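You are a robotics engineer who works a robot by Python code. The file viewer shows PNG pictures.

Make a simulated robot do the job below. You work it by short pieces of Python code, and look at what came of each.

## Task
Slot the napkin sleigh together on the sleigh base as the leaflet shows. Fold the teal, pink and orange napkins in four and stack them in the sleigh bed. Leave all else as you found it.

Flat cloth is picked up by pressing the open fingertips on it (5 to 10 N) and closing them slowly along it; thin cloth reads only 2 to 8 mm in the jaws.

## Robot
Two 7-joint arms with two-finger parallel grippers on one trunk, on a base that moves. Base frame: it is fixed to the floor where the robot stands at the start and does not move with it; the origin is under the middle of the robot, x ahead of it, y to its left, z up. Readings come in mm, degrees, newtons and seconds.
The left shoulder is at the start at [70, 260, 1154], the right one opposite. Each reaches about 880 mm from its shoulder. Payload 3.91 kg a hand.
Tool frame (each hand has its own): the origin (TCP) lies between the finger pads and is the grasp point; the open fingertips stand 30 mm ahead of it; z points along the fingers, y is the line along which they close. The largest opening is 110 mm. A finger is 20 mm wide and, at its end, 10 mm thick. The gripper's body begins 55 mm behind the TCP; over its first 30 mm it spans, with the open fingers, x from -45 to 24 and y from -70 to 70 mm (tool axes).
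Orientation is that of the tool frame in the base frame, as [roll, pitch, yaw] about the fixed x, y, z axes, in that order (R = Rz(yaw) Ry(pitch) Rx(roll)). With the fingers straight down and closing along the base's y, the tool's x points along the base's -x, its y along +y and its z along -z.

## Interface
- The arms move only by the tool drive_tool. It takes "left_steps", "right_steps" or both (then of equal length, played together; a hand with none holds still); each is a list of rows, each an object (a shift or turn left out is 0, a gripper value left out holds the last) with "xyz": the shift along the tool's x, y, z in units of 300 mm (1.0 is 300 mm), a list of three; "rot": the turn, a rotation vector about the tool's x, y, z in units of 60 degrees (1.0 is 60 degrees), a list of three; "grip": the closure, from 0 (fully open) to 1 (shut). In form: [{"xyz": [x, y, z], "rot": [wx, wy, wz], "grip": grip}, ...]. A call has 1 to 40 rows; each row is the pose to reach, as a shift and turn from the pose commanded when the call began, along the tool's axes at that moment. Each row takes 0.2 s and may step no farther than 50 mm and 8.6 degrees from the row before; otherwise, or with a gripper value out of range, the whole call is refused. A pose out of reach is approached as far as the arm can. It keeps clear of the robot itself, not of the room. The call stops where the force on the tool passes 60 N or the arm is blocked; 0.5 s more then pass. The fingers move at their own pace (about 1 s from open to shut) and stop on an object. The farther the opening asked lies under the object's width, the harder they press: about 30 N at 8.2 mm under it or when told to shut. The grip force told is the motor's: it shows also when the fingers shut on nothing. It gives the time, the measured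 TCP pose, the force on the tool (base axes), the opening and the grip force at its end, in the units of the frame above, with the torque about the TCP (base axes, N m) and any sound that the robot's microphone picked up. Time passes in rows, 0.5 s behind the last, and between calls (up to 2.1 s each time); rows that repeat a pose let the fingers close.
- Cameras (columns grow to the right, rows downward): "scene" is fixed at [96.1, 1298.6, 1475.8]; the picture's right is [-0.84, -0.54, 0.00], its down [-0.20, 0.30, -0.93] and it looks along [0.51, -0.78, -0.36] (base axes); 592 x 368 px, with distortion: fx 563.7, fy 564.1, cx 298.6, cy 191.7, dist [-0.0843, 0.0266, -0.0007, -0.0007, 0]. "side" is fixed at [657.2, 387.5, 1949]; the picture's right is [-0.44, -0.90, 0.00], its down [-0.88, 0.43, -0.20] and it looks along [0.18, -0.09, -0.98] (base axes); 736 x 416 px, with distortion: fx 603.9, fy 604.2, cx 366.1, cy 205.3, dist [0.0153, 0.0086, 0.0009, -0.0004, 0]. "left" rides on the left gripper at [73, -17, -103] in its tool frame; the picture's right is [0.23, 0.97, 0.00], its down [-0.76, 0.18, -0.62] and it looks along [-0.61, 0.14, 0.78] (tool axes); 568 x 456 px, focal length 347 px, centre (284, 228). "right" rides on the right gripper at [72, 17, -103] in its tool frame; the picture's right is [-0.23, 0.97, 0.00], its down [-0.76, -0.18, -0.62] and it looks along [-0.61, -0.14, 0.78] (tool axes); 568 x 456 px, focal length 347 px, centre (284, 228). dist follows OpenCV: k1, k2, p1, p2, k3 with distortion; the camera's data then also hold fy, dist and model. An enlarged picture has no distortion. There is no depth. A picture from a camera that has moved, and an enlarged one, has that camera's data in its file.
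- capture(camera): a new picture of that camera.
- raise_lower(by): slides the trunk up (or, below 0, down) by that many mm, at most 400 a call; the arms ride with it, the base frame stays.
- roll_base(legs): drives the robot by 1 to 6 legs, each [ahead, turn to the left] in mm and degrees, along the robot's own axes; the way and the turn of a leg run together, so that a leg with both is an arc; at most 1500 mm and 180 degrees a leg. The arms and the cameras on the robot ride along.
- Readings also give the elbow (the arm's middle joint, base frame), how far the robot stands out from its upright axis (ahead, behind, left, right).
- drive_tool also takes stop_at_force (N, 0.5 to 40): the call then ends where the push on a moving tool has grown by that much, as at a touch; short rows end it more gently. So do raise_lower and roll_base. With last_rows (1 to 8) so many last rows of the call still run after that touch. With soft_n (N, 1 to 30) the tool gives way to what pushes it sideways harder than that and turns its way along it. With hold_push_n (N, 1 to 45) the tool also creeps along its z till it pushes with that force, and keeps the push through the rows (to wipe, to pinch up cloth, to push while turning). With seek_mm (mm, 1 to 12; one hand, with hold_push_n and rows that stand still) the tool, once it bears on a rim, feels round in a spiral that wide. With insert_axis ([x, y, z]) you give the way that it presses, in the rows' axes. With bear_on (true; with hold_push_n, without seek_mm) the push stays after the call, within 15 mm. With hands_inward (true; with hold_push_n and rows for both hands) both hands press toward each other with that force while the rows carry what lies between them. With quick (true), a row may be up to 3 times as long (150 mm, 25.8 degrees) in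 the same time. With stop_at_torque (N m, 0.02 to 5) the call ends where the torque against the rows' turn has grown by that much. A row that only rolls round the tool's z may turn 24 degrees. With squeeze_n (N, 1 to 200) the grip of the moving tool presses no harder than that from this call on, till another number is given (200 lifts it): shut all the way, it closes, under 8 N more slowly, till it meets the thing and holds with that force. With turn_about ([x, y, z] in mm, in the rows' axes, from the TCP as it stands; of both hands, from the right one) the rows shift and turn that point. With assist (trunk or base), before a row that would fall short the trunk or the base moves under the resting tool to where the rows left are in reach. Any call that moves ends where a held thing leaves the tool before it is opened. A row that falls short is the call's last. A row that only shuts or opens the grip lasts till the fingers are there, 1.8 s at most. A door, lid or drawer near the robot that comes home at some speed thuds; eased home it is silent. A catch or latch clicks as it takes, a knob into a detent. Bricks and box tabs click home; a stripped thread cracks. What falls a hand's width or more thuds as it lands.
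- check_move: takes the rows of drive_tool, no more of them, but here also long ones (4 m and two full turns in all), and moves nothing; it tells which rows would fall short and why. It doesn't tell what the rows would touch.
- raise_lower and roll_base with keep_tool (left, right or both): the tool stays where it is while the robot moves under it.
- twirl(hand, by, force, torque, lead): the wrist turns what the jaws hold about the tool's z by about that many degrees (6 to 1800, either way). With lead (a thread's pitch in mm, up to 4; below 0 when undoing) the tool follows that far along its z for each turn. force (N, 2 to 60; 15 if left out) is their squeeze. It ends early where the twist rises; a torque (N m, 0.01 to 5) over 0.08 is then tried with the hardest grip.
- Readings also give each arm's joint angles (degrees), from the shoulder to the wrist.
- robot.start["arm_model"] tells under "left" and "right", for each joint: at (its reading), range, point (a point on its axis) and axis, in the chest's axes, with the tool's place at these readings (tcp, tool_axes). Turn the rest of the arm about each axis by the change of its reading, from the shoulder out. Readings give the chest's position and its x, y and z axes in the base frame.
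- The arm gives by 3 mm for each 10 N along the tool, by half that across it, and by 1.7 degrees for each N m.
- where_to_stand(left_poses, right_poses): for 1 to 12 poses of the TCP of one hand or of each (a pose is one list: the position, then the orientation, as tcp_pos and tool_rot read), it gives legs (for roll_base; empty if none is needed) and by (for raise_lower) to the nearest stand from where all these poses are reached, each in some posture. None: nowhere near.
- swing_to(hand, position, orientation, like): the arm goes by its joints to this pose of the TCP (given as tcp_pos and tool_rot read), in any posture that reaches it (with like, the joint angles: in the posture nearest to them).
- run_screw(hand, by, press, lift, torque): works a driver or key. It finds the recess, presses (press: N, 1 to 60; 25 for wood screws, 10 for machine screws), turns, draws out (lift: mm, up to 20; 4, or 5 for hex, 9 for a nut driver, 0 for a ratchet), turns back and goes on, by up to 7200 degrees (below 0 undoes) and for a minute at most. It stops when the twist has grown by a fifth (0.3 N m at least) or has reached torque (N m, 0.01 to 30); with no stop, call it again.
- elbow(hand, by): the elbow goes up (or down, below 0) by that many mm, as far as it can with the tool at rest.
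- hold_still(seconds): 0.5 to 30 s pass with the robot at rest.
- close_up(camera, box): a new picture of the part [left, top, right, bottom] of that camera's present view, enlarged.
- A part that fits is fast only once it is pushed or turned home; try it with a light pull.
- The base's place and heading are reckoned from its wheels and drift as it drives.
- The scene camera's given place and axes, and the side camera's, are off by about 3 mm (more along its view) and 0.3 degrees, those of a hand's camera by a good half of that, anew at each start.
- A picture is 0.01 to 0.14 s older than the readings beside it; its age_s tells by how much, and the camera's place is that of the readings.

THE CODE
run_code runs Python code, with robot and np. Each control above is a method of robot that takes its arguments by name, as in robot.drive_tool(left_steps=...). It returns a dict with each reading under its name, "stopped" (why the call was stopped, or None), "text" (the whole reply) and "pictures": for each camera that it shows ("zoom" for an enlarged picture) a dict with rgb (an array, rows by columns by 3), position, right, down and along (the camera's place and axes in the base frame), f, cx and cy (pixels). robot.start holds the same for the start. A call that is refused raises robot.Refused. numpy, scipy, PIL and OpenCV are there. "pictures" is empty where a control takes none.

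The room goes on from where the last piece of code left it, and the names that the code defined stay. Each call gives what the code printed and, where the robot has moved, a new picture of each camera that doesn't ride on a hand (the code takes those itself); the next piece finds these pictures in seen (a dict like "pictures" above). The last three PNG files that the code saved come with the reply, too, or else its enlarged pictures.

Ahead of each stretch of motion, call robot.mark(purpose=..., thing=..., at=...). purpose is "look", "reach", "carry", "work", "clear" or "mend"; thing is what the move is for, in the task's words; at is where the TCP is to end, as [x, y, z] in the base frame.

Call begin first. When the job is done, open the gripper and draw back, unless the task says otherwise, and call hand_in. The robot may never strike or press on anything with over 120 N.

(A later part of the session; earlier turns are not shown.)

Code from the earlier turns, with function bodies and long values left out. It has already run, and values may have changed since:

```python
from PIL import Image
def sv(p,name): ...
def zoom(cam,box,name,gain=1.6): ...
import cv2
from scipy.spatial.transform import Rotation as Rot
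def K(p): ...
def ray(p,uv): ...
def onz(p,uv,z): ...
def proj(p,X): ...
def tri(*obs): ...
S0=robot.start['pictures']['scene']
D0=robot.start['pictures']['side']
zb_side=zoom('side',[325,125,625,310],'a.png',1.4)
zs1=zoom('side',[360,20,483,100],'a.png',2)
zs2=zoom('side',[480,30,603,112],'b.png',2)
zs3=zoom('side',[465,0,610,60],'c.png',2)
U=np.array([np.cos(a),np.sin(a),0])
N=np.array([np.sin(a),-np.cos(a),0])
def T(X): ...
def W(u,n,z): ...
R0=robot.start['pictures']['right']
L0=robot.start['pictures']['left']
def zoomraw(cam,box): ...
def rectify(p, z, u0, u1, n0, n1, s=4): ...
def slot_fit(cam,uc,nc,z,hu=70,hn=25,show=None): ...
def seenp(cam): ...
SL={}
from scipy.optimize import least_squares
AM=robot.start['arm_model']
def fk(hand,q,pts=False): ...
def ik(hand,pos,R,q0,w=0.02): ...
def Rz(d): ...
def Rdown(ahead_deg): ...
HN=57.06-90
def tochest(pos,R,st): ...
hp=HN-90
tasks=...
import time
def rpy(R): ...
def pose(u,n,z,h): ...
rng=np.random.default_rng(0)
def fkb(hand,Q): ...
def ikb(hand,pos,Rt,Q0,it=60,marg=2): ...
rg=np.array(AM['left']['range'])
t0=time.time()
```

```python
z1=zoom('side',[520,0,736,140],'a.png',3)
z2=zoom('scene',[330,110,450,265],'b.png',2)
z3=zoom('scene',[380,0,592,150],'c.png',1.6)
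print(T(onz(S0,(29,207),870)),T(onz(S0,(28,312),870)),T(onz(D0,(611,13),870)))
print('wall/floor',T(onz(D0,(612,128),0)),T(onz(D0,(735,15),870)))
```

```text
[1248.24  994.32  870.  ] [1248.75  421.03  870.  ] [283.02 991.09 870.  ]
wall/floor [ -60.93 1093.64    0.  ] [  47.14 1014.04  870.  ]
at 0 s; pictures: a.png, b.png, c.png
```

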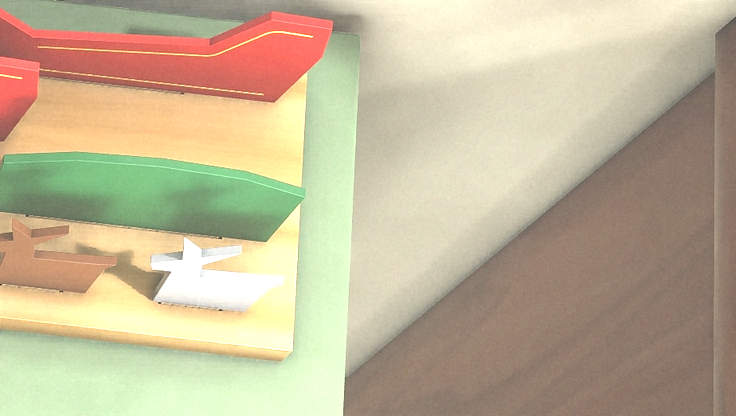

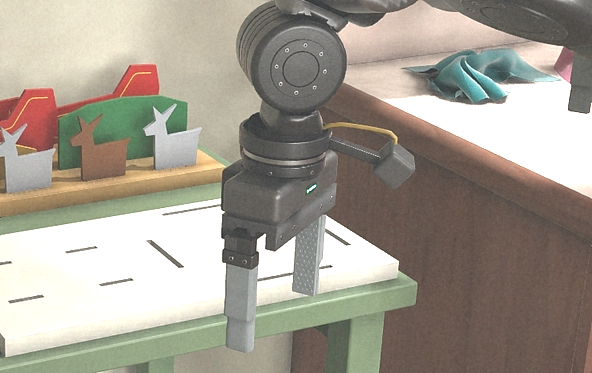

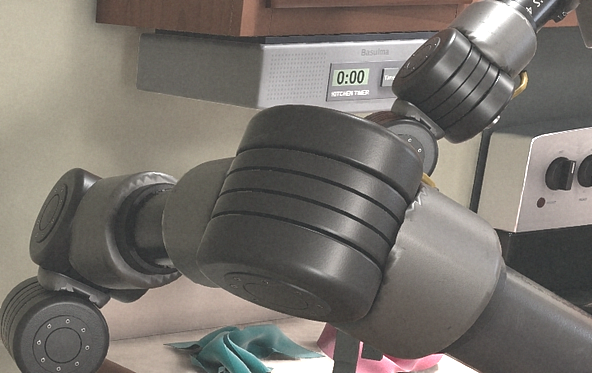

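```python
ST=dict(robot.start)
def Rof(rpy_): return Rot.from_euler('xyz',rpy_,degrees=True).as_matrix()
def cur(hand): return np.array(ST[hand+'_tcp_pos'],float),Rof(ST[hand+'_tool_rot'])
def rows_from(p0,R0,poses):
    out=[]
    for ps in poses:
        p,R=ps[0],ps[1]
        d={'xyz':[float(x) for x in R0.T@(np.array(p)-p0)/300],'rot':[float(x) for x in np.degrees(Rot.from_matrix(R0.T@R).as_rotvec())/60]}
        if len(ps)>2 and ps[2] is not None: d['grip']=float(ps[2])
        out.append(d)
    return out
def emu(hand,st,seq):
    p0,R0=cur(hand);ps=[]
    for (u,n,z,h) in seq:
        p,R=tochest(W(u,n,z),Rdown(h),st);ps.append((p+np.array([0,0,1154.]),R))
    r=robot.check_move(**{hand+'_steps':rows_from(p0,R0,ps)});return r
seqG=lambda hp,hq:[(427,834,1060,hp),(427,834,975,hp),(427,834,1090,hp),(350,650,1090,(hp+hq)/2),(319,554,1020,hq),(319,554,972,hq),(319,554,1060,hq),(636,834,1040,hp),(636,834,945,hp),(636,834,1050,hp),(514,555,1000,hq),(514,555,942,hq)]
for hand,st,hp_,hq_ in [('left',(385,115,-30,1250),HN-90,HN-180),('left',(385,115,-30,1250),HN-90,HN),('left',(385,115,-30,1154),HN-90,HN),('right',(385,115,40,1300),HN+90,HN),('right',(385,115,40,1380),HN+90,HN)]:
    r=emu(hand,st,seqG(hp_,hq_));print(hand,st,r['text'])
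print(r.keys())
```

```text
left (385, 115, -30, 1250) left hand would fall short: row 2, 5, 6, 7, 8, 11, 12 (row 2: joint 1, 2 at its end (1 is at the shoulder); short by 22.0 mm and 0.0 degrees; another posture of the arm reaches the last pose; with assist the robot looks for a place from which the rows are in reach)
left (385, 115, -30, 1250) left hand would fall short: row 2, 5, 6, 7, 8, 11, 12 (row 2: joint 1, 2 at its end (1 is at the shoulder); short by 22.0 mm and 0.0 degrees; another posture of the arm reaches the last pose; with assist the robot looks for a place from which the rows are in reach)
left (385, 115, -30, 1154) left hand would fall short: row 1, 3, 4, 5, 6, 7, 8, 11, 12 (row 1: joint 2, 5 at its end (1 is at the shoulder); short by 6.0 mm and 3.0 degrees; the last pose is in reach with the trunk moved by 100.0 mm; with assist the robot looks for a place from which the rows are in reach)
right (385, 115, 40, 1300) right hand would fall short: row 1, 2, 3, 4, 5, 6, 7, 8, 9, 10, 11 (row 1: joint 3, 7 at its end (1 is at the shoulder); short by 359.0 mm and 42.0 degrees; another posture of the arm reaches the last pose; with assist the robot looks for a place from which the rows are in reach)
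right (385, 115, 40, 1380) right hand would fall short: row 1, 2, 3, 4, 5, 7, 8, 9, 10, 11 (row 1: joint 3, 7 at its end (1 is at the shoulder); short by 390.0 mm and 41.0 degrees; another posture of the arm reaches the last pose; with assist the robot looks for a place from which the rows are in reach)
dict_keys(['stopped', 'text', 'right hand would fall short', 'pictures'])
at 0 s; pictures: scene, side
```

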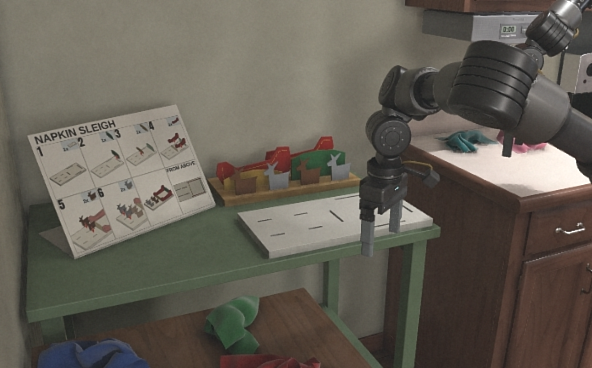

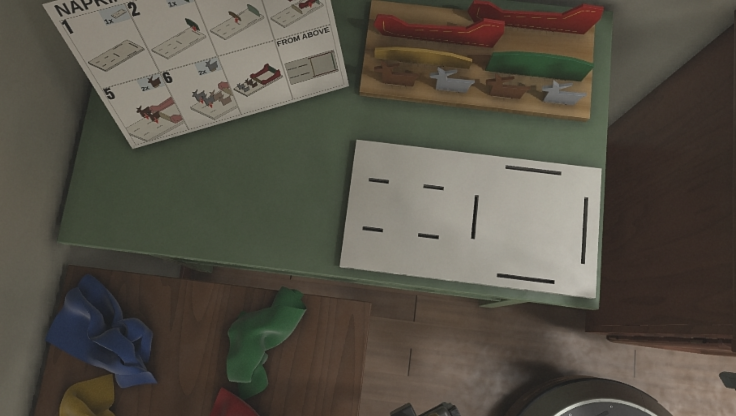

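```python
def sols(hand,p,R,M=300,marg=3):
    rg=np.array(AM[hand]['range'])
    Q0=rng.uniform(rg[:,0],rg[:,1],(M,7))
    Q,e,P=ikb(hand,np.tile(p,(M,1)),R,Q0,50,marg)
    ok=e<0.5
    return Q[ok],P[ok]
def margin(hand,Q):
    rg=np.array(AM[hand]['range']);return np.minimum(Q-rg[:,0],rg[:,1]-Q)
def show(hand,st,lst):
    for nm,u,n,z,h in lst:
        p,R=tochest(W(u,n,z),Rdown(h),st);Q,P=sols(hand,p,R)
        if len(Q)==0: print(nm,'none');continue
        s=nm+' '
        for br,msk in (('main',Q[:,1]<90),('flip',Q[:,1]>=90)):
            if msk.sum()==0: continue
            Qm=Q[msk];mg=margin(hand,Qm).min(1);i=mg.argmax()
            el=W(st[0],st[1],st[3])+Rz(HN+st[2])@P[msk][i,3]
            s+=f' | {br} {np.round(Qm[i]).astype(int)} m{mg[i]:.0f} el{np.round(T(el)).astype(int)}'
        print(s)
tasks=[('gr pick',427,834,975,hp),('gr hi',319,554,1040,HN),('gr put',319,554,972,HN),('gr put2',319,554,972,HN-180),('y pick',636,834,945,hp),('y put',514,555,942,HN),('y hi',514,555,1000,HN),
('r2 pick',460,928,960,hp),('rF',416,653,957,hp),('r1 pick',625,881,960,hp),('rN hi',416,456,1070,hp),('rN',416,456,957,hp),('b pick',675,787,945,hp),('bN hi',592,510,1000,hp),('bN',592,510,942,hp),('g2',377,787,945,hp),('gN',691,510,942,hp)]
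for st in [(385,115,-30,1250),(385,115,-30,1400)]:
    print(st);show('left',st,tasks)
```

```text
(385, 115, -30, 1250)
gr pick  | main [106  -6 128  77  57  24 137] m17 el[ 376  616 1339]
gr hi  | main [ 118   22 -117  129  -62   11 -137] m15 el[ 513  645 1408]
gr put  | main [ 107   21 -118  126  -63    1 -139] m18 el[ 497  665 1344]
gr put2  | main [ 106   22 -116  126  -66    1   41] m18 el[ 500  668 1334]
y pick  | main [103  13 121  81  58  18 114] m26 el[ 494  670 1316] | flip [-57 134   6  85 -32  26  66] m9 el[ 689  648 1368]
y put none
y hi none
r2 pick  | main [  71   13   -3   21   71  -97 -143] m13 el[ 470  659 1161]
rF  | main [ 109   40 -127  120  -62    1  105] m20 el[ 623  673 1333]
r1 pick  | main [103  18 125  66  58  27 123] m22 el[ 522  676 1314] | flip [-61 143  -3  74 -18  38  73] m4 el[ 636  662 1366]
rN hi none
rN none
b pick  | main [106  15 120  93  55  13 102] m27 el[ 505  670 1332] | flip [-49 128   0  96 -33  19  64] m17 el[ 736  623 1381]
bN hi none
bN none
g2  | main [ 104   32 -129   84  -60   15   82] m18 el[ 565  680 1313]
gN none
(385, 115, -30, 1400)
gr pick  | main [  84   33 -118   61  -60   10   62] m24 el[ 573  682 1351]
gr hi  | main [  95   20 -121  120  -62   -9 -144] m22 el[ 486  674 1418]
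gr put  | main [  88   18 -126  112  -56  -15 -150] m21 el[ 474  670 1370]
gr put2  | main [  85   20 -121  112  -61  -16   29] m23 el[ 486  672 1353]
y pick  | main [  78   56 -116   64  -55    9   43] m29 el[ 718  652 1339]
y put  | main [  86  -15  141  126   46  -30 -160] m6 el[ 325  587 1353]
y hi  | main [  74   56 -106  134  -75  -26 -164] m8 el[ 720  649 1328]
r2 pick  | main [ 53  16  12  30  -1 -85 -78] m28 el[ 517  627 1208]
rF  | main [  84   39 -121  105  -57  -13   93] m26 el[ 610  680 1352]
r1 pick  | main [  79   47 -120   46  -57   19   37] m27 el[ 665  669 1334]
rN hi none
rN  | main [  83   17 -136  134  -55  -36  138] m10 el[ 470  664 1334]
b pick  | main [  78   65 -115   77  -54    2   44] m30 el[ 775  624 1348]
bN hi none
bN  | main [  77   63 -135  133  -46  -40   86] m11 el[ 767  627 1336]
g2  | main [  82   29 -119   67  -56    6   72] m28 el[ 545  679 1337]
gN  | main [-35  73  -4 129 -65 -35  56] m15 el[ 908  454 1293] | flip [166  96 143 129 -49 -34  57] m4 el[ 895  502 1339]
at 0 s; pictures: none, as the robot has not moved
```

```python
print('leaflet TL',T(tri((D0,(43,10)),(S0,(26,135)))[0]),'BL',T(tri((D0,(134,149)),(S0,(75,258)))[0]),'BR',T(tri((D0,(348,87)),(S0,(214,205)))[0]))
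A_=tri((D0,(43,10)),(S0,(26,135)))[0];B_=tri((D0,(134,149)),(S0,(75,258)))[0];C_=tri((D0,(348,87)),(S0,(214,205)))[0]
print('TR',T(A_+C_-B_))
print('low table foot',T(onz(L0,(280,58),0)))
print('green table foot',T(onz(R0,(328,45),0)),T(onz(D0,(482,304),0)))
for z in (200,300,350): print('robot base rim',z,np.linalg.norm(onz(D0,(600,378),z)[:2]),np.linalg.norm(onz(D0,(525,405),z)[:2]),np.linalg.norm(onz(D0,(686,402),z)[:2]))
st=(375,110,-22,1400)
show('left',st,[('gr above',427,834,1080,hp)]+tasks)
```

```text
leaflet TL [1207.33  734.9  1138.18] BL [1146.88  608.95  875.06] BR [770.17 775.76 878.72]
TR [ 830.63  901.71 1141.84]
low table foot [716.6  330.86   0.  ]
green table foot [307.85 463.55   0.  ] [324.89 456.32   0.  ]
robot base rim 200 283.0039513426495 288.57826364822586 329.4516709048471
robot base rim 300 291.4109438286386 314.6873907341595 302.63599778049297
robot base rim 350 297.3560557534096 327.84788222655885 291.746347022517
gr above  | main [  96   22 -123   58  -66   21   60] m18 el[ 566  651 1420]
gr pick  | main [  82   18 -119   42  -62   17   52] m22 el[ 539  642 1334]
gr hi  | main [  99   11 -126  113  -55   -4 -150] m21 el[ 492  637 1441]
gr put  | main [  91    9 -129  106  -52   -9 -155] m17 el[ 483  636 1384]
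gr put2  | main [  86   13 -120  105  -61  -12   22] m23 el[ 503  639 1355]
y pick  | main [  79   41 -119   51  -56   15   39] m28 el[ 689  631 1328]
y put none
y hi  | main [  99   36 -143  128  -46  -21 -168] m4 el[ 665  644 1426]
r2 pick none
rF  | main [  83   30 -119   97  -59   -9   88] m25 el[ 615  647 1347]
r1 pick  | main [  52   15   16   32   45  -85 -134] m30 el[ 575  596 1203]
rN hi none
rN  | main [  77   19 -121  128  -68  -31  129] m16 el[ 547  637 1303]
b pick  | main [  79   52 -115   67  -56    6   40] m28 el[ 759  606 1338]
bN hi  | main [ 94  -7 140 137  49 -30  85] m7 el[ 426  615 1405]
bN  | main [  62   60 -104  128  -66  -35   85] m16 el[ 810  562 1291]
g2  | main [  80   16 -118   52  -59   10   63] m25 el[ 526  638 1322]
gN  | main [ 19  76 -57 125 -65 -32  59] m19 el[ 905  457 1298]
at 0 s; pictures: none, as the robot has not moved
```

```python
LOG=[]
def upd(r):
    for k,v in r.items():
        if k not in('pictures','text'): ST[k]=v
    return r
def brief(r,hands=('left',)):
    s=f"t={r.get('time')} stop={r.get('stopped')}"
    for h in hands:
        s+=f"\n {h}: T{T(r[h+'_tcp_pos'])} rot{np.array(r[h+'_tool_rot'])} F{np.array(r[h+'_contact_force'])} M{np.array(r[h+'_wrist_torque'])} w{r[h+'_width']} g{r[h+'_grip_force']} q{np.round(r[h+'_joint angles']).astype(int)}"
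    print(s)
tgt=W(375,110,0);d=tgt[:2]-np.array([1.2,1.4]);h1=np.degrees(np.arctan2(d[1],d[0]))
robot.mark(purpose='reach',thing='green sleigh back',at=[float(x) for x in W(427,834,1080)])
r=upd(robot.raise_lower(by=246));print(r['text'])
r=upd(robot.roll_base(legs=[[0,float(h1+0.2)],[float(np.linalg.norm(d)),0],[0,float(HN-22-h1)]]));print(r['text'])
```

```text
time: 3.5
left_tcp_pos: [496.1, 393.2, 1257.4]
left_tool_rot: [-180.0, -0.1, -180.0]
left_contact_force: [0.1, 0.0, -0.2]
left_wrist_torque: [0.0, 0.01, 0.0]
left_width: 110.0
left_grip_force: 0.3
left_joint angles: [-47.4, 134.6, 45.5, 106.0, -71.1, 24.2, 143.2]
left_elbow: [292.0, 514.0, 1574.0]
right_tcp_pos: [375.7, -91.8, 1339.5]
right_tool_rot: [-180.0, -0.1, 180.0]
right_contact_force: [0.0, 0.2, 0.0]
right_wrist_torque: [-0.03, 0.0, 0.0]
right_width: 110.0
right_grip_force: 0.2
right_joint angles: [153.6, 7.3, -129.5, 125.9, -31.4, 37.2, -154.2]
right_elbow: [256.0, -284.0, 1730.0]
trunk travel left (down, up): [-910.0, 30.0]
robot x, y, heading: [1.2, 1.4, -0.2]
stands out: [550.0, 280.0, 600.0, 360.0]
chest position: [0.4, 0.3, 1400.0]
chest axes: [[1.0, 0.0, -0.0003], [0.0, 1.0, -0.0002], [0.0003, 0.0002, 1.0]]
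time: 11.8
left_tcp_pos: [897.8, 59.7, 1258.3]
left_tool_rot: [179.9, -0.1, 122.9]
left_contact_force: [0.0, -0.1, -0.2]
left_wrist_torque: [0.01, 0.0, 0.0]
left_width: 110.0
left_grip_force: 0.1
left_joint angles: [-47.3, 134.8, 45.5, 105.9, -71.1, 24.4, 143.2]
left_elbow: [889.0, 297.0, 1575.0]
right_tcp_pos: [425.0, -102.4, 1340.2]
right_tool_rot: [179.9, -0.1, 122.9]
right_contact_force: [-0.3, -0.1, 0.0]
right_wrist_torque: [0.0, -0.03, 0.01]
right_width: 110.0
right_grip_force: 0.0
right_joint angles: [153.7, 7.4, -129.5, 125.9, -31.5, 37.4, -154.2]
right_elbow: [198.0, -106.0, 1730.0]
trunk travel left (down, up): [-910.0, 30.0]
robot x, y, heading: [302.0, 263.5, -56.9]
stands out: [550.0, 280.0, 600.0, 370.0]
chest position: [298.8, 263.0, 1400.0]
chest axes: [[0.5433, -0.8395, -0.0005], [0.8395, 0.5433, 0.0005], [-0.0002, -0.0007, 1.0]]
at 12 s; pictures: scene, side
```

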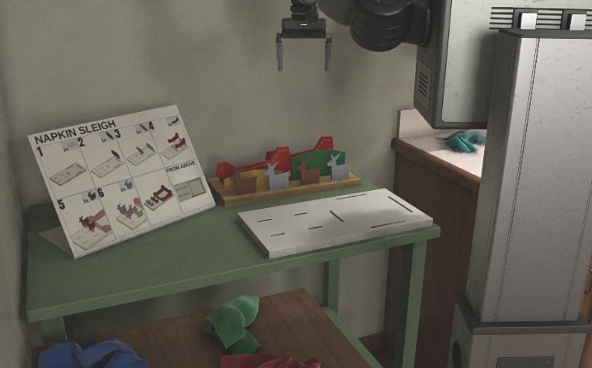

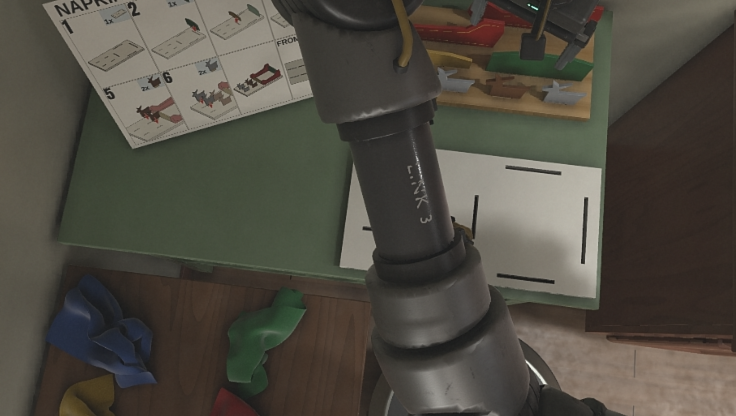

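```python
def cap(cam,name=None,gain=1.0):
    p=robot.capture(camera=cam)['pictures'][cam]
    if name: Image.fromarray(np.clip(np.asarray(p['rgb']).astype(float)*gain,0,255).astype('uint8')).save(name)
    return p
L1=cap('left','a.png',1.3);R1=cap('right','b.png',1.3)
zoom('scene',[330,130,450,250],'c.png',1.3)
print(L1['position'],L1['along'])
```

```text
[ 845.3  111.3 1362. ] [ 0.45 -0.43 -0.78]
at 12 s; pictures: a.png, b.png, c.png
```

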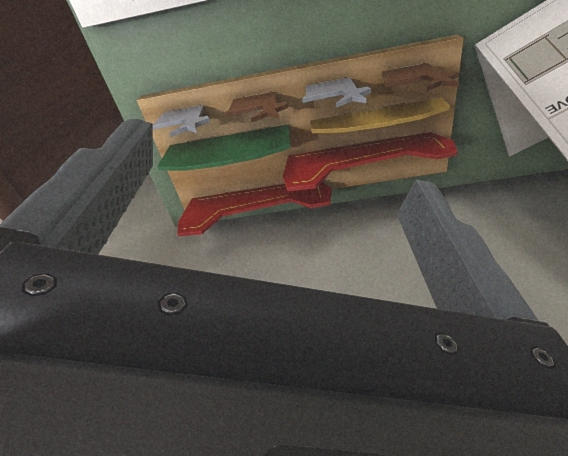

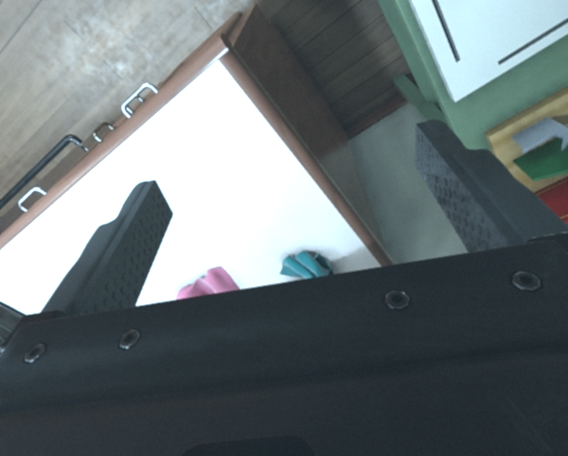

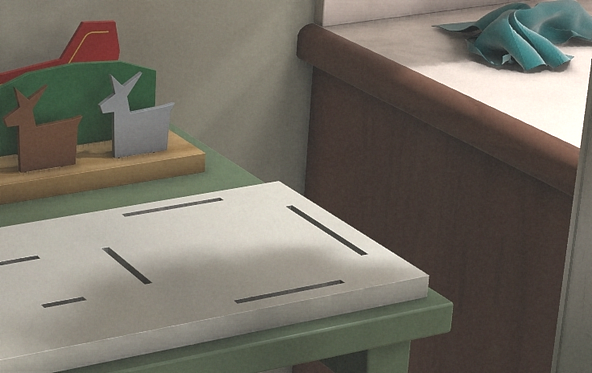

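```python
lz1=zoom('left',[60,0,310,200],'a.png',1.6)
lz2=zoom('left',[280,20,480,180],'b.png',1.6)
lz3=zoom('left',[150,110,340,250],'c.png',1.6)
for nm,X in {'green LT':(516.7,830.5,961),'green RT':(337.4,830.9,960),'rack':(745,763.3,892),'base corner':(292,670,890)}.items():
    print(nm,proj(lz1,[W(*X)]),proj(lz2,[W(*X)]))
```

```text
green LT [[505.09 326.23]] [[  6.64 351.76]]
green RT [[197.82 382.32]] [[-377.49  421.88]]
rack [[905.51  75.12]] [[507.22  37.85]]
base corner [[24.98 63.69]] [[-593.56   23.56]]
at 12 s; pictures: a.png, b.png, c.png
```

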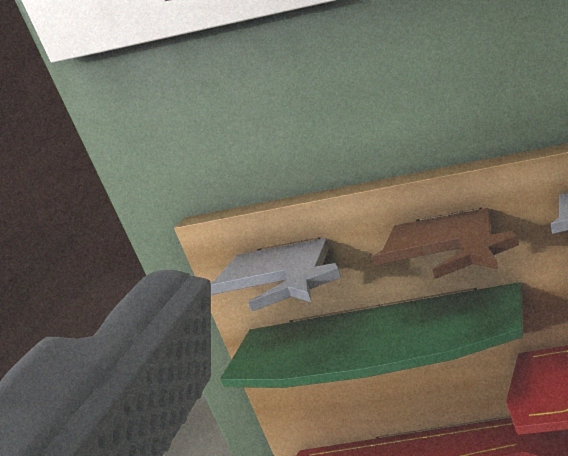

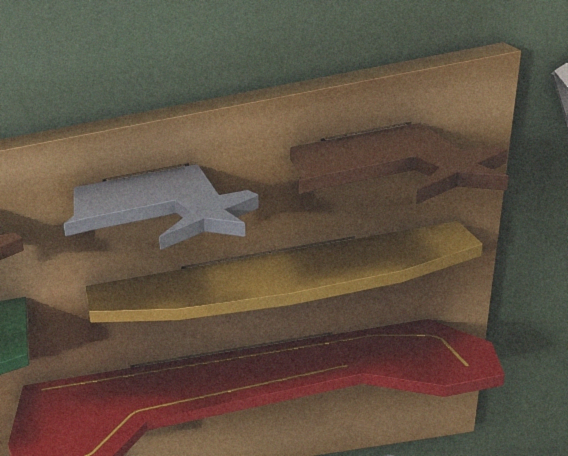

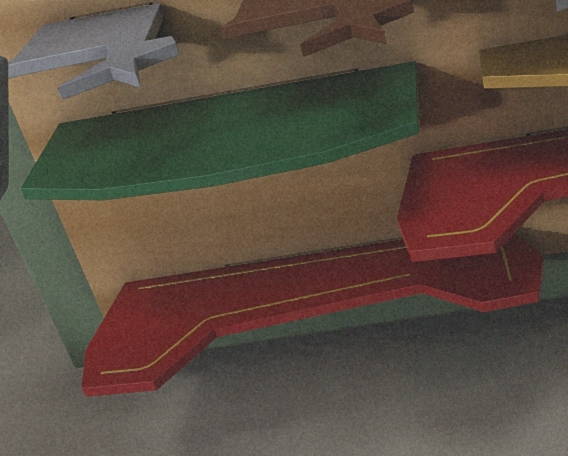

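```python
dots={'b1':(zs1,(178,331),(283,343)),'g1':(zs1,(454,363),(560,375)),'yel':(zs1,(256,215),(481,241)),'r1':(zs1,(298,97),(576,128)),'green':(zs2,(160,217),(490,254)),'b2':(zs2,(114,334),(218,346)),'g2':(zs2,(386,366),(491,378))}
DT={}
for k,(p,a_,b_) in dots.items():
    A_=T(onz(p,a_,890));B_=T(onz(p,b_,890));DT[k]=(A_,B_);print(k,A_,B_,'mid',(A_+B_)/2,'len',np.linalg.norm(A_-B_))
print('r2 right',T(onz(zs3,(445,188),890)),T(onz(zs2,(424,9),890)))
for nm,p,uv in [('green L',zs2,(85,206)),('green R',zs2,(569,262)),('y L',zs1,(124,198)),('y R',zs1,(616,254)),('b1 F',zs1,(165,327)),('b1 R',zs1,(324,345)),('r1 front',zs1,(157,77)),('r1 rear',zs2,(119,90)),('r2 rear',zs3,(604,204)),('rack',zs1,(46,372)),('base corner',zb_side,(652.5,98))]:
    print(nm,T(onz(p,uv,890)))
print('--- hand')
hd={'b1':(lz2,(409,124),(323,139)),'g1':(lz2,(188,164),(105,180)),'yel':(lz2,(353,238),(183,268)),'r1':(lz2,(330,333),(132,367)),'green':(lz3,(356,70),(114,112)),'b2':(lz1,(480,209),(419,220)),'g2':(lz1,(322,238),(259,249))}
for z in (885,890):
  for k,(p,a_,b_) in hd.items():
    A_=T(onz(p,a_,z));B_=T(onz(p,b_,z));print(z,k,A_-DT[k][0],B_-DT[k][1],'len',np.linalg.norm(A_-B_))
  print('rack',T(onz(lz2,(520,52),z)),'base corner',T(onz(lz1,(51,62),z)))
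```

```text
b1 [701.08 785.69 890.  ] [663.28 785.68 890.  ] mid [682.18 785.68 890.  ] len 37.79596328296269
g1 [601.84 785.5  890.  ] [563.85 785.54 890.  ] mid [582.85 785.52 890.  ] len 37.99088752980128
yel [678.24 833.26 890.  ] [596.72 833.06 890.  ] mid [637.48 833.16 890.  ] len 81.51762814060436
r1 [668.12 880.77 890.  ] [566.7  880.86 890.  ] mid [617.41 880.82 890.  ] len 101.41832191548643
green [489.52 833.   890.  ] [368.05 833.15 890.  ] mid [428.78 833.07 890.  ] len 121.47092549614452
b2 [502.69 785.46 890.  ] [464.62 785.41 890.  ] mid [483.66 785.43 890.  ] len 38.06348358502793
g2 [403.25 785.09 890.  ] [364.99 785.09 890.  ] mid [384.12 785.09 890.  ] len 38.26169057630206
r2 right [397.97 928.18 890.  ] [397.99 927.64 890.  ]
green L [517.3  833.98 890.  ]
green R [339.08 833.52 890.  ]
y L [726.28 834.04 890.  ]
y R [548.03 833.93 890.  ]
b1 F [705.87 786.64 890.  ]
b1 R [648.65 786.69 890.  ]
r1 front [719.91 882.4  890.  ]
r1 rear [508.52 881.4  890.  ]
r2 rear [338.85 928.87 890.  ]
rack [746.07 764.55 890.  ]
base corner [294.04 670.64 890.  ]
--- hand
885 b1 [ 7.41  6.53 -5.  ] [ 7.26  5.56 -5.  ] len 37.95942083884651
885 g1 [ 7.74  4.81 -5.  ] [ 7.31  4.47 -5.  ] len 38.4139737315165
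885 yel [ 6.59  6.23 -5.  ] [ 6.5   5.39 -5.  ] len 81.61310767898627
885 r1 [ 6.16  5.91 -5.  ] [ 5.87  5.1  -5.  ] len 101.70991896805326
885 green [ 6.62  3.73 -5.  ] [ 7.21  1.7  -5.  ] len 120.89662761278365
885 b2 [ 6.94  4.16 -5.  ] [ 8.08  3.49 -5.  ] len 36.92990077115024
885 g2 [ 9.35  2.92 -5.  ] [ 7.84  1.94 -5.  ] len 39.78093909493282
rack [753.92 771.73 885.  ] base corner [303.15 672.19 885.  ]
890 b1 [5.78 5.03 0.  ] [6.03 4.07 0.  ] len 37.561523345777005
890 g1 [7.14 3.33 0.  ] [7.12 2.99 0.  ] len 38.01131153307303
890 yel [5.21 4.23 0.  ] [5.98 3.41 0.  ] len 80.75762436998247
890 r1 [4.89 3.41 0.  ] [5.67 2.62 0.  ] len 100.64377725979286
890 green [7.22 1.77 0.  ] [ 9.07 -0.25  0.  ] len 119.6293673652701
890 b2 [7.39 2.69 0.  ] [8.92 2.02 0.  ] len 36.54279489304596
890 g2 [10.82  1.46  0.  ] [9.73 0.49 0.  ] len 39.363948119094935
rack [751.81 770.44 890.  ] base corner [305.77 671.94 890.  ]
at 12 s; pictures: none, as the robot has not moved
```

```python
def chestT():
    return np.array(ST['chest position'],float),np.array(ST['chest axes'],float).T
def w2c(p,R):
    c,Rc=chestT();return Rc.T@(np.array(p)-c),Rc.T@R
def c2w(p):
    c,Rc=chestT();return np.array(p)@Rc.T+c
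AU=56.3
tp=W(435,839,1075);tR=Rdown(AU-180)
p,R=w2c(tp,tR);Q,P=sols('left',p,R,600)
m=(Q[:,1]<90)&(Q[:,2]<0)
o=np.argsort(Q[m][:,1])
for i in o[::max(1,len(o)//14)]: print(np.round(Q[m][i]),T(c2w(P[m][i,3])))
q1,e=ik('left',p,R,[90,22,-110,58,-62,21,60]);print(q1,e)
q0=np.array(ST['left_joint angles'])
for s in np.linspace(0,1,11):
    t_,R_,P_=fk('left',q0+(q1-q0)*s,True);print(round(s,1),T(c2w(t_)),T(c2w(P_[3])),R_[:,2])
```

```text
[ 102.   22. -144.   65.  -47.   30.   73.] [ 557.62  652.24 1452.92]
[ 102.   22. -144.   65.  -47.   30.   73.] [ 557.62  652.24 1452.92]
[ 102.   22. -143.   64.  -48.   30.   72.] [ 558.57  652.53 1451.47]
[  96.   25. -123.   58.  -65.   20.   59.] [ 573.74  656.65 1417.63]
[  93.   26. -117.   56.  -70.   16.   56.] [ 576.48  657.13 1406.21]
[  91.   26. -110.   54.  -74.   12.   52.] [ 578.18  657.21 1395.27]
[  89.   27. -103.   52.  -78.    8.   49.] [ 579.    656.95 1384.51]
[ 87.  27. -99.  51. -80.   5.  48.] [ 579.1   656.67 1378.84]
[ 87.  27. -98.  50. -81.   4.  47.] [ 579.09  656.59 1377.35]
[ 87.  27. -98.  50. -81.   4.  47.] [ 579.08  656.53 1376.51]
[ 87.  27. -98.  50. -81.   4.  47.] [ 579.08  656.53 1376.51]
[ 87.  27. -98.  50. -81.   4.  47.] [ 579.08  656.53 1376.51]
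[ 87.  27. -98.  50. -81.   4.  47.] [ 579.08  656.53 1376.51]
[ 87.  27. -98.  50. -81.   4.  47.] [ 579.08  656.53 1376.51]
[ 87.  27. -98.  50. -81.   4.  47.] [ 579.08  656.53 1376.51]
[  93.85   25.87 -118.33   56.73  -69.03   17.24   56.59] 0.000814080764334334
0.0 [ 537.78  720.89 1259.04] [ 731.54  584.1  1575.78] [-0.  0. -1.]
0.1 [ 658.96  747.78 1274.24] [ 811.23  535.27 1572.68] [ 0.08 -0.01 -1.  ]
0.2 [ 756.84  740.41 1249.46] [ 874.78  491.32 1536.31] [ 0.13 -0.08 -0.99]
0.3 [ 808.99  718.99 1187.39] [ 914.4   463.63 1475.03] [ 0.16 -0.19 -0.97]
0.4 [ 805.92  700.42 1106.86] [ 925.34  459.33 1402.63] [ 0.17 -0.33 -0.93]
0.5 [ 754.28  692.29 1031.77] [ 906.9   479.55 1335.29] [ 0.13 -0.45 -0.88]
0.6 [673.41 694.65 979.69] [ 862.5   519.27 1287.85] [ 0.06 -0.54 -0.84]
0.7 [587.   706.49 957.  ] [ 798.8   568.62 1270.7 ] [-0.04 -0.55 -0.84]
0.8 [514.11 731.12 963.01] [ 724.27  615.45 1287.83] [-0.11 -0.46 -0.88]
0.9 [463.73 774.93 999.1 ] [ 647.53  647.97 1336.65] [-0.11 -0.27 -0.96]
1.0 [ 435.01  838.96 1074.97] [ 575.87  657.04 1409.15] [ 0. -0. -1.]
at 12 s; pictures: none, as the robot has not moved
```

```python
tp=W(440,835,1130);tR=Rdown(AU-180)
p,R=w2c(tp,tR);q1,e=ik('left',p,R,[98,22,-120,58,-62,21,60]);print(q1,e)
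robot.mark(purpose='reach',thing='green sleigh back',at=[float(x) for x in W(435,839,970)])
try:
    r=upd(robot.swing_to(hand='left',position=[float(x) for x in tp],orientation=[float(x) for x in rpy(tR)],like=[float(x) for x in q1]));print(r['text'])
    L2=cap('left','a.png',1.4)
except robot.Refused as e: print('refused',e)
```

```text
[ 101.94   27.28 -123.01   63.35  -69.65   21.59   60.27] 0.0014465967380018192
time: 18.1
left_tcp_pos: [935.8, -70.8, 1132.6]
left_tool_rot: [175.6, 6.6, 55.4]
left_contact_force: [0.1, 0.2, -0.2]
left_wrist_torque: [-0.03, 0.0, 0.0]
left_width: 110.0
left_grip_force: 0.1
left_joint angles: [-67.6, 147.9, 41.4, 81.0, -48.4, 21.8, 73.8]
left_elbow: [881.0, 182.0, 1495.0]
right_tcp_pos: [426.0, -101.8, 1340.2]
right_tool_rot: [-180.0, -0.1, 122.9]
right_contact_force: [-0.2, 0.0, 0.0]
right_wrist_torque: [0.0, -0.02, 0.01]
right_width: 110.0
right_grip_force: 0.0
right_joint angles: [154.7, 7.7, -129.3, 125.2, -31.6, 39.2, -154.6]
right_elbow: [194.0, -101.0, 1724.0]
trunk travel left (down, up): [-901.0, 39.0]
robot x, y, heading: [302.0, 263.5, -56.8]
stands out: [700.0, 280.0, 530.0, 370.0]
chest position: [299.2, 263.5, 1390.5]
chest axes: [[0.5441, -0.839, -0.0003], [0.839, 0.5441, 0.0], [0.0002, -0.0003, 1.0]]
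at 18 s; pictures: scene, side, a.png
```

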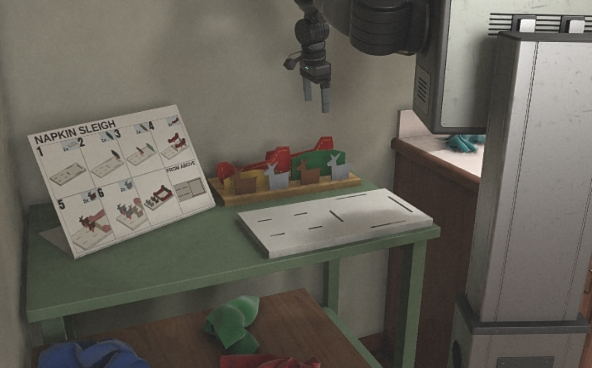

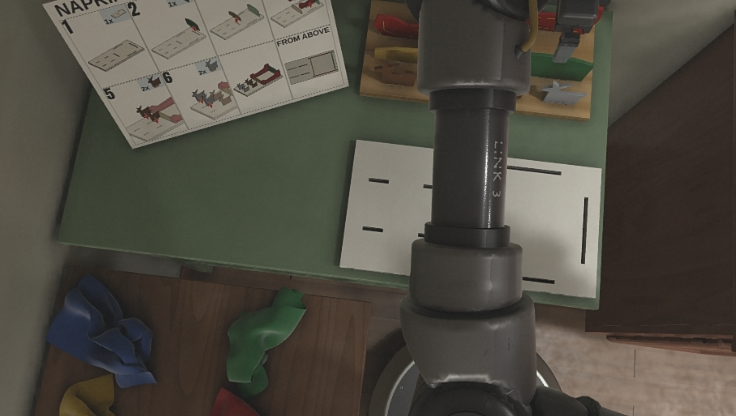

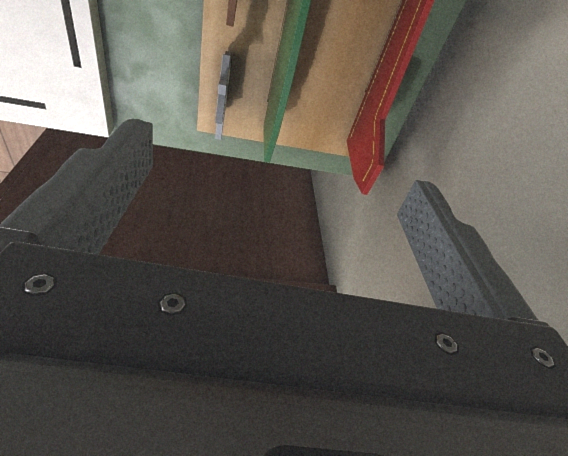

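```python
print(r['stopped'],[k for k in r.keys()]);brief(r)
print(tp,rpy(tR))
def chk(hand,poses):
    p0,R0=cur(hand);return robot.check_move(**{hand+'_steps':rows_from(p0,R0,poses)})['text']
print(chk('left',[(W(435,839,1075),tR),(W(435,839,970),tR)]))
print(chk('left',[(W(440,835,1130),tR)]))
for j2 in (146,135,120,100,90):
    pass
p,R=w2c(tp,tR);Q,P=sols('left',p,R,1000,0)
m=(Q[:,1]>=90)
print(np.round(Q[m][:8]))
import inspect
print([a for a in dir(robot) if not a.startswith('_')])
```

```text
None ['stopped', 'text', 'time', 'left_tcp_pos', 'left_tool_rot', 'left_contact_force', 'left_wrist_torque', 'left_width', 'left_grip_force', 'left_joint angles', 'left_elbow', 'right_tcp_pos', 'right_tool_rot', 'right_contact_force', 'right_wrist_torque', 'right_width', 'right_grip_force', 'right_joint angles', 'right_elbow', 'trunk travel left (down, up)', 'robot x, y, heading', 'stands out', 'chest position', 'chest axes', 'pictures']
t=18.1 stop=None
 left: T[ 449.43  823.86 1132.6 ] rot[175.6   6.6  55.4] F[ 0.1  0.2 -0.2] M[-0.03  0.    0.  ] w110.0 g0.1 q[-68 148  41  81 -48  22  74]
[ 940.02  -84.77 1130.  ] [180.    0.   56.3]
left hand would fall short: row 1, 2 (row 1: joint 1, 2 at its end (1 is at the shoulder); short by 61.0 mm and 8.0 degrees; another posture of the arm reaches the last pose; with assist the robot looks for a place from which the rows are in reach)
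left hand would fall short: row 1 (row 1: joint 1, 2 at its end (1 is at the shoulder); short by 15.0 mm and 8.0 degrees; another posture of the arm reaches the last pose; with assist the robot looks for a place from which the rows are in reach)
[]
['Refused', 'start']
at 18 s; pictures: scene, side
```

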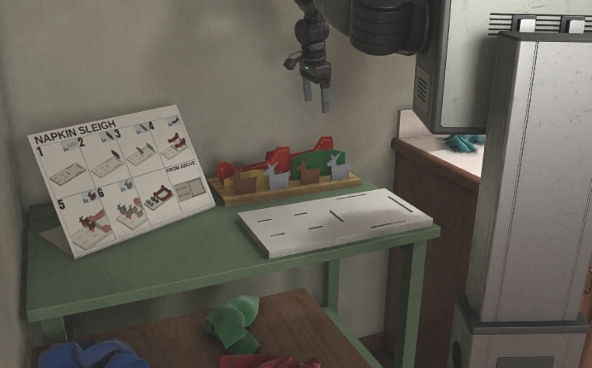

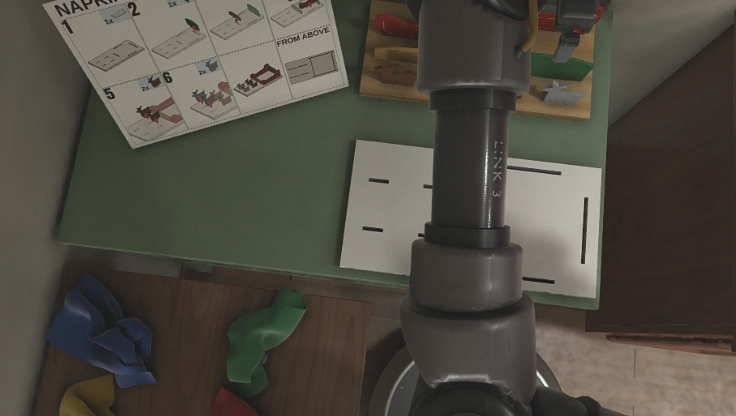

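```python
def swingeval(hand,q0,q1):
    s=np.linspace(0,1,21)[:,None];t_,R_,P_=fkb(hand,q0+(q1-q0)*s)
    a_,b_=t_[0],t_[-1];d=b_-a_;L=max(d@d,1e-9)
    k=np.clip((t_-a_)@d/L,0,1);dev=np.linalg.norm(t_-(a_+k[:,None]*d),axis=1).max()
    return dev,min(a_[2],b_[2])-t_[:,2].min(),t_
q0=np.array(ST['left_joint angles'])
res=[]
for u in (435,520,600,680,760):
  for n in (560,640,720,800):
    for z in (1040,1100,1160):
      p,R=w2c(W(u,n,z),tR);Q,P=sols('left',p,R,120,4)
      for q in Q[Q[:,1]<85]:
        dev,sink,t_=swingeval('left',q0,q)
        res.append((u,n,z,dev,sink,q))
ok=[x for x in res if x[3]<185 and x[4]<40]
print(len(res),len(ok))
best={}
for x in ok:
    k=x[:3]
    if k not in best or x[3]<best[k][3]: best[k]=x
for k,x in sorted(best.items()): print(k,round(x[3]),round(x[4]),np.round(x[5]))
res.sort(key=lambda x:max(x[3]/200,x[4]/50))
for x in res[:10]: print(x[:3],round(x[3]),round(x[4]),np.round(x[5]))
```

```text
2186 6
(760, 560, 1040) 59 0 [-62.  83.  45. 126. -78. -13.  53.]
(760, 560, 1040) 59 0 [-62.  83.  45. 126. -78. -13.  53.]
(760, 560, 1040) 59 0 [-62.  83.  45. 126. -78. -13.  53.]
(760, 560, 1040) 59 0 [-62.  83.  45. 126. -78. -13.  53.]
(760, 560, 1040) 61 0 [-61.  83.  44. 126. -78. -13.  53.]
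(760, 560, 1040) 62 0 [-60.  83.  43. 126. -78. -13.  53.]
(760, 560, 1040) 74 0 [-54.  82.  38. 126. -80. -13.  53.]
(760, 640, 1040) 225 0 [ 25.  84. -38. 110. -80.  -9.  45.]
(760, 640, 1040) 225 0 [ 25.  84. -38. 110. -80.  -9.  45.]
(760, 640, 1040) 231 0 [ 29.  85. -42. 110. -79.  -9.  45.]
(680, 720, 1160) 256 63 [ 126.   67. -135.  104.  -76.   11.   57.]
at 18 s; pictures: none, as the robot has not moved
```

```python
from scipy.optimize import minimize
tp2=W(437,838,1110)
p,R=w2c(tp2,tR);q2,e=ik('left',p,R,[100,26,-122,60,-66,21,60]);print(q2,e)
rgL=np.array(AM['left']['range'])
def cost(qv,verb=False):
    d1,s1,t1=swingeval('left',q0,qv);d2,s2,t2=swingeval('left',qv,q2)
    pts=c2w(np.r_[t1,t2]);tt=np.c_[pts@U,pts@N,pts[:,2]]
    L=np.linalg.norm(np.diff(pts,axis=0),axis=1).sum()
    pen=sum(max(0,x)**2 for x in (d1-150,d2-150,s1-25,s2-25,1080-tt[:,2].min()))
    # leaflet keep-out
    ko=np.minimum(np.minimum(tt[:,0]-680,tt[:,1]-640),1260-tt[:,2]).max();pen+=max(0,ko)**2
    pen+=max(0,tt[:,1].max()-880)**2
    Rv=fk('left',qv)[1];pen+=(max(0,np.degrees(np.arccos(-Rv[2,2]))-25))**2*5
    if verb: print(round(d1),round(s1),round(d2),round(s2),round(L));print(np.round(tt[::3]))
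    return L+pen*0.5+0.3*np.abs(qv-(q0+q2)/2).sum()
bestv=None
for j1 in (-20,20,60):
    x0=np.array([j1,90,-j1-10,115,-70,0,60.])
    s=minimize(cost,x0,method='Powell',bounds=[(a+8,b-8) for a,b in rgL],options={'maxfev':2500})
    s=minimize(cost,s.x,method='Nelder-Mead',bounds=[(a+8,b-8) for a,b in rgL],options={'maxfev':1500})
    print(np.round(s.x),s.fun)
    if bestv is None or s.fun<bestv.fun: bestv=s
cost(bestv.x,True)
```

```text
[ 100.57   26.19 -123.29   61.28  -68.86   21.79   59.73] 0.0002451840085967489
[ 49. 100. -22. 136. -76.  23.  67.] 991.7438577403393
[ 49. 100. -22. 136. -76.  23.  67.] 991.7495223328224
[ 48. 100. -21. 136. -76.  23.  67.] 993.7328793127456
145 0 84 29 933
[[ 449.  824. 1133.]
 [ 542.  829. 1227.]
 [ 624.  800. 1290.]
 [ 682.  753. 1318.]
 [ 708.  702. 1318.]
 [ 704.  658. 1304.]
 [ 677.  622. 1289.]
 [ 652.  603. 1282.]
 [ 612.  639. 1242.]
 [ 563.  670. 1197.]
 [ 511.  693. 1152.]
 [ 468.  715. 1111.]
 [ 442.  745. 1085.]
 [ 435.  794. 1085.]]
at 18 s; pictures: none, as the robot has not moved
```

```python
def swing(hand,p,R,q):
    return upd(robot.swing_to(hand=hand,position=[float(x) for x in p],orientation=[float(x) for x in rpy(R)],like=[float(x) for x in q]))
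qv=bestv.x;pv,Rv=fk('left',qv);c,Rc=chestT()
robot.mark(purpose='reach',thing='green sleigh back',at=[float(x) for x in W(435,839,970)])
try:
    r=swing('left',c2w(pv),Rc@Rv,qv);brief(r)
    qn=np.array(ST['left_joint angles']);print(swingeval('left',qn,q2)[:2])
    d_,s_,_=swingeval('left',qn,q2)
    if d_<180 and s_<45:
        r=swing('left',tp2,tR,q2);brief(r)
        L3=cap('left','a.png',1.4)
except robot.Refused as e: print('refused',e)
```

```text
t=22.4 stop=None
 left: T[ 651.98  603.14 1282.3 ] rot[165.3  22.3  48.1] F[0.1 0.1 0.1] M[ 0.    0.   -0.01] w110.0 g0.0 q[ 44 102 -19 136 -73  22  67]
(np.float64(89.33502655386819), np.float64(34.603182065338785))
t=25.7 stop=None
 left: T[ 437.07  838.43 1110.  ] rot[-179.9   -0.1   56.5] F[ 0.   0.4 -0.1] M[-0.05  0.    0.01] w110.0 g0.0 q[ 100   26 -121   60  -71   20   58]
at 26 s; pictures: scene, side, a.png
```

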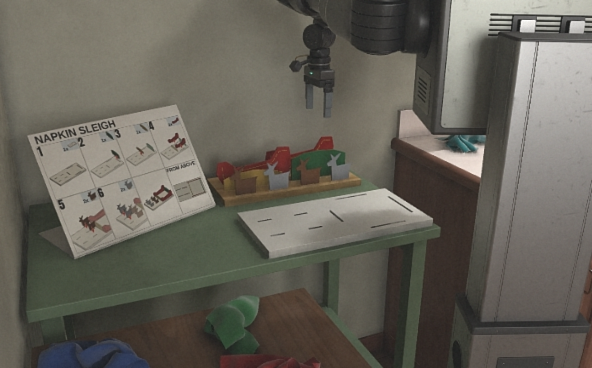

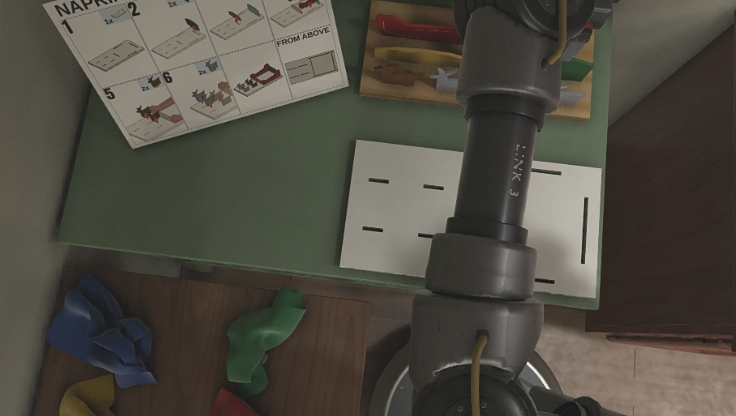

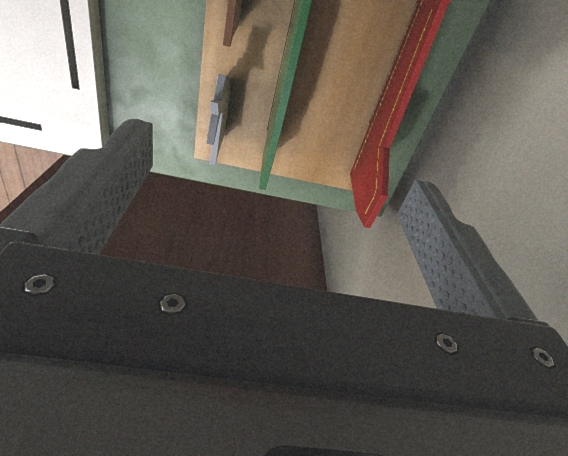

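```python
POSE3=cur('left')
m1=zoom('left',[0,40,150,160],'a.png',1.0)
m2=zoom('left',[170,70,330,200],'b.png',1.6)
m3=zoom('left',[290,110,440,235],'c.png',1.6)
```

```text
at 26 s; pictures: a.png, b.png, c.png
```

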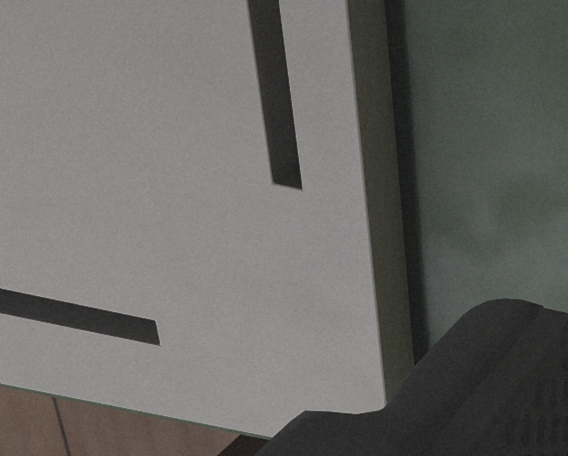

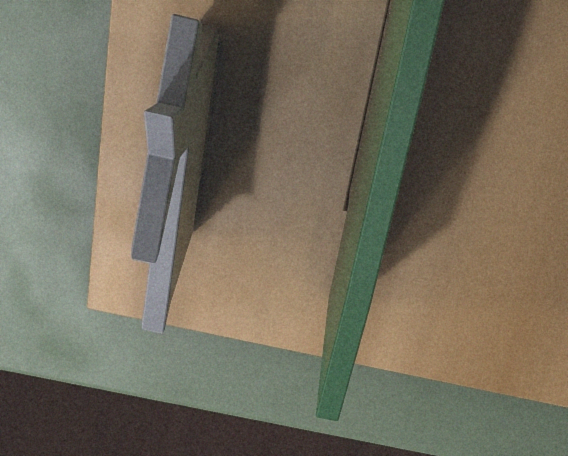

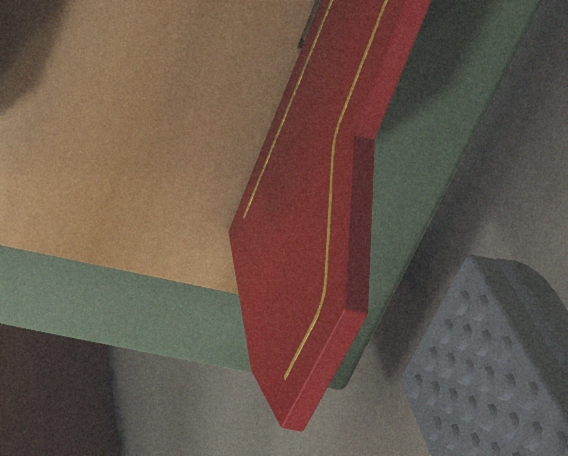

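```python
for nm,o in {'rack corner':((m2,(88.5,307)),(lz1,(175.5,228))),
 'green end top near':((m2,(317,417)),(lz3,(22.5,188))),
 'green end top far':((m2,(339,421)),(lz3,(25,198))),
 'green slot end':((m2,(344,210)),(lz3,(112.5,111))),
 'r2 rear bottom':((m3,(229.5,232)),(lz3,(126,283))),
 'r2 top rear near':((m3,(282,427)),(lz3,(83,386))),
 'r2 top front near':((m3,(346,310)),(lz3,(153,381))),
 'r2 low':((m3,(354.5,136)),(lz3,(216,328))),
 'g2 antler':((m2,(132,258)),(lz1,(250,301))),
 }.items():
    X,e=tri(*o);print(nm,T(X),e)
for z in (883,885,887,890):
    print(z,'rF end',T(onz(m1,(272.5,183),z)),T(onz(m1,(302.5,190),z)),'green end',T(onz(m1,(156,321),z)),T(onz(m1,(160.5,346),z)))
```

```text
rack corner [325.26 767.16 879.65] [0.9, 0.9]
green end top near [344.51 837.38 947.59] [0.9, 0.9]
green end top far [342.56 843.38 944.99] [0.6, 0.6]
green slot end [371.68 836.67 879.24] [0.8, 0.8]
r2 rear bottom [343.24 933.84 880.99] [0.7, 0.7]
r2 top rear near [340.7  933.71 971.4 ] [1.0, 1.0]
r2 top front near [376.58 935.1  973.72] [0.6, 0.6]
r2 low [402.38 935.44 936.87] [0.9, 0.9]
g2 antler [386.07 789.81 963.47] [1.0, 1.0]
883 rF end [372.65 653.49 883.  ] [372.5  660.39 883.  ] green end [329.38 618.64 883.  ] [322.37 618.4  883.  ]
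885 rF end [373.48 654.51 885.  ] [373.33 661.37 885.  ] green end [330.47 619.88 885.  ] [323.51 619.63 885.  ]
887 rF end [374.32 655.54 887.  ] [374.16 662.36 887.  ] green end [331.56 621.11 887.  ] [324.64 620.87 887.  ]
890 rF end [375.56 657.08 890.  ] [375.41 663.83 890.  ] green end [333.2  622.97 890.  ] [326.34 622.73 890.  ]
at 26 s; pictures: none, as the robot has not moved
```

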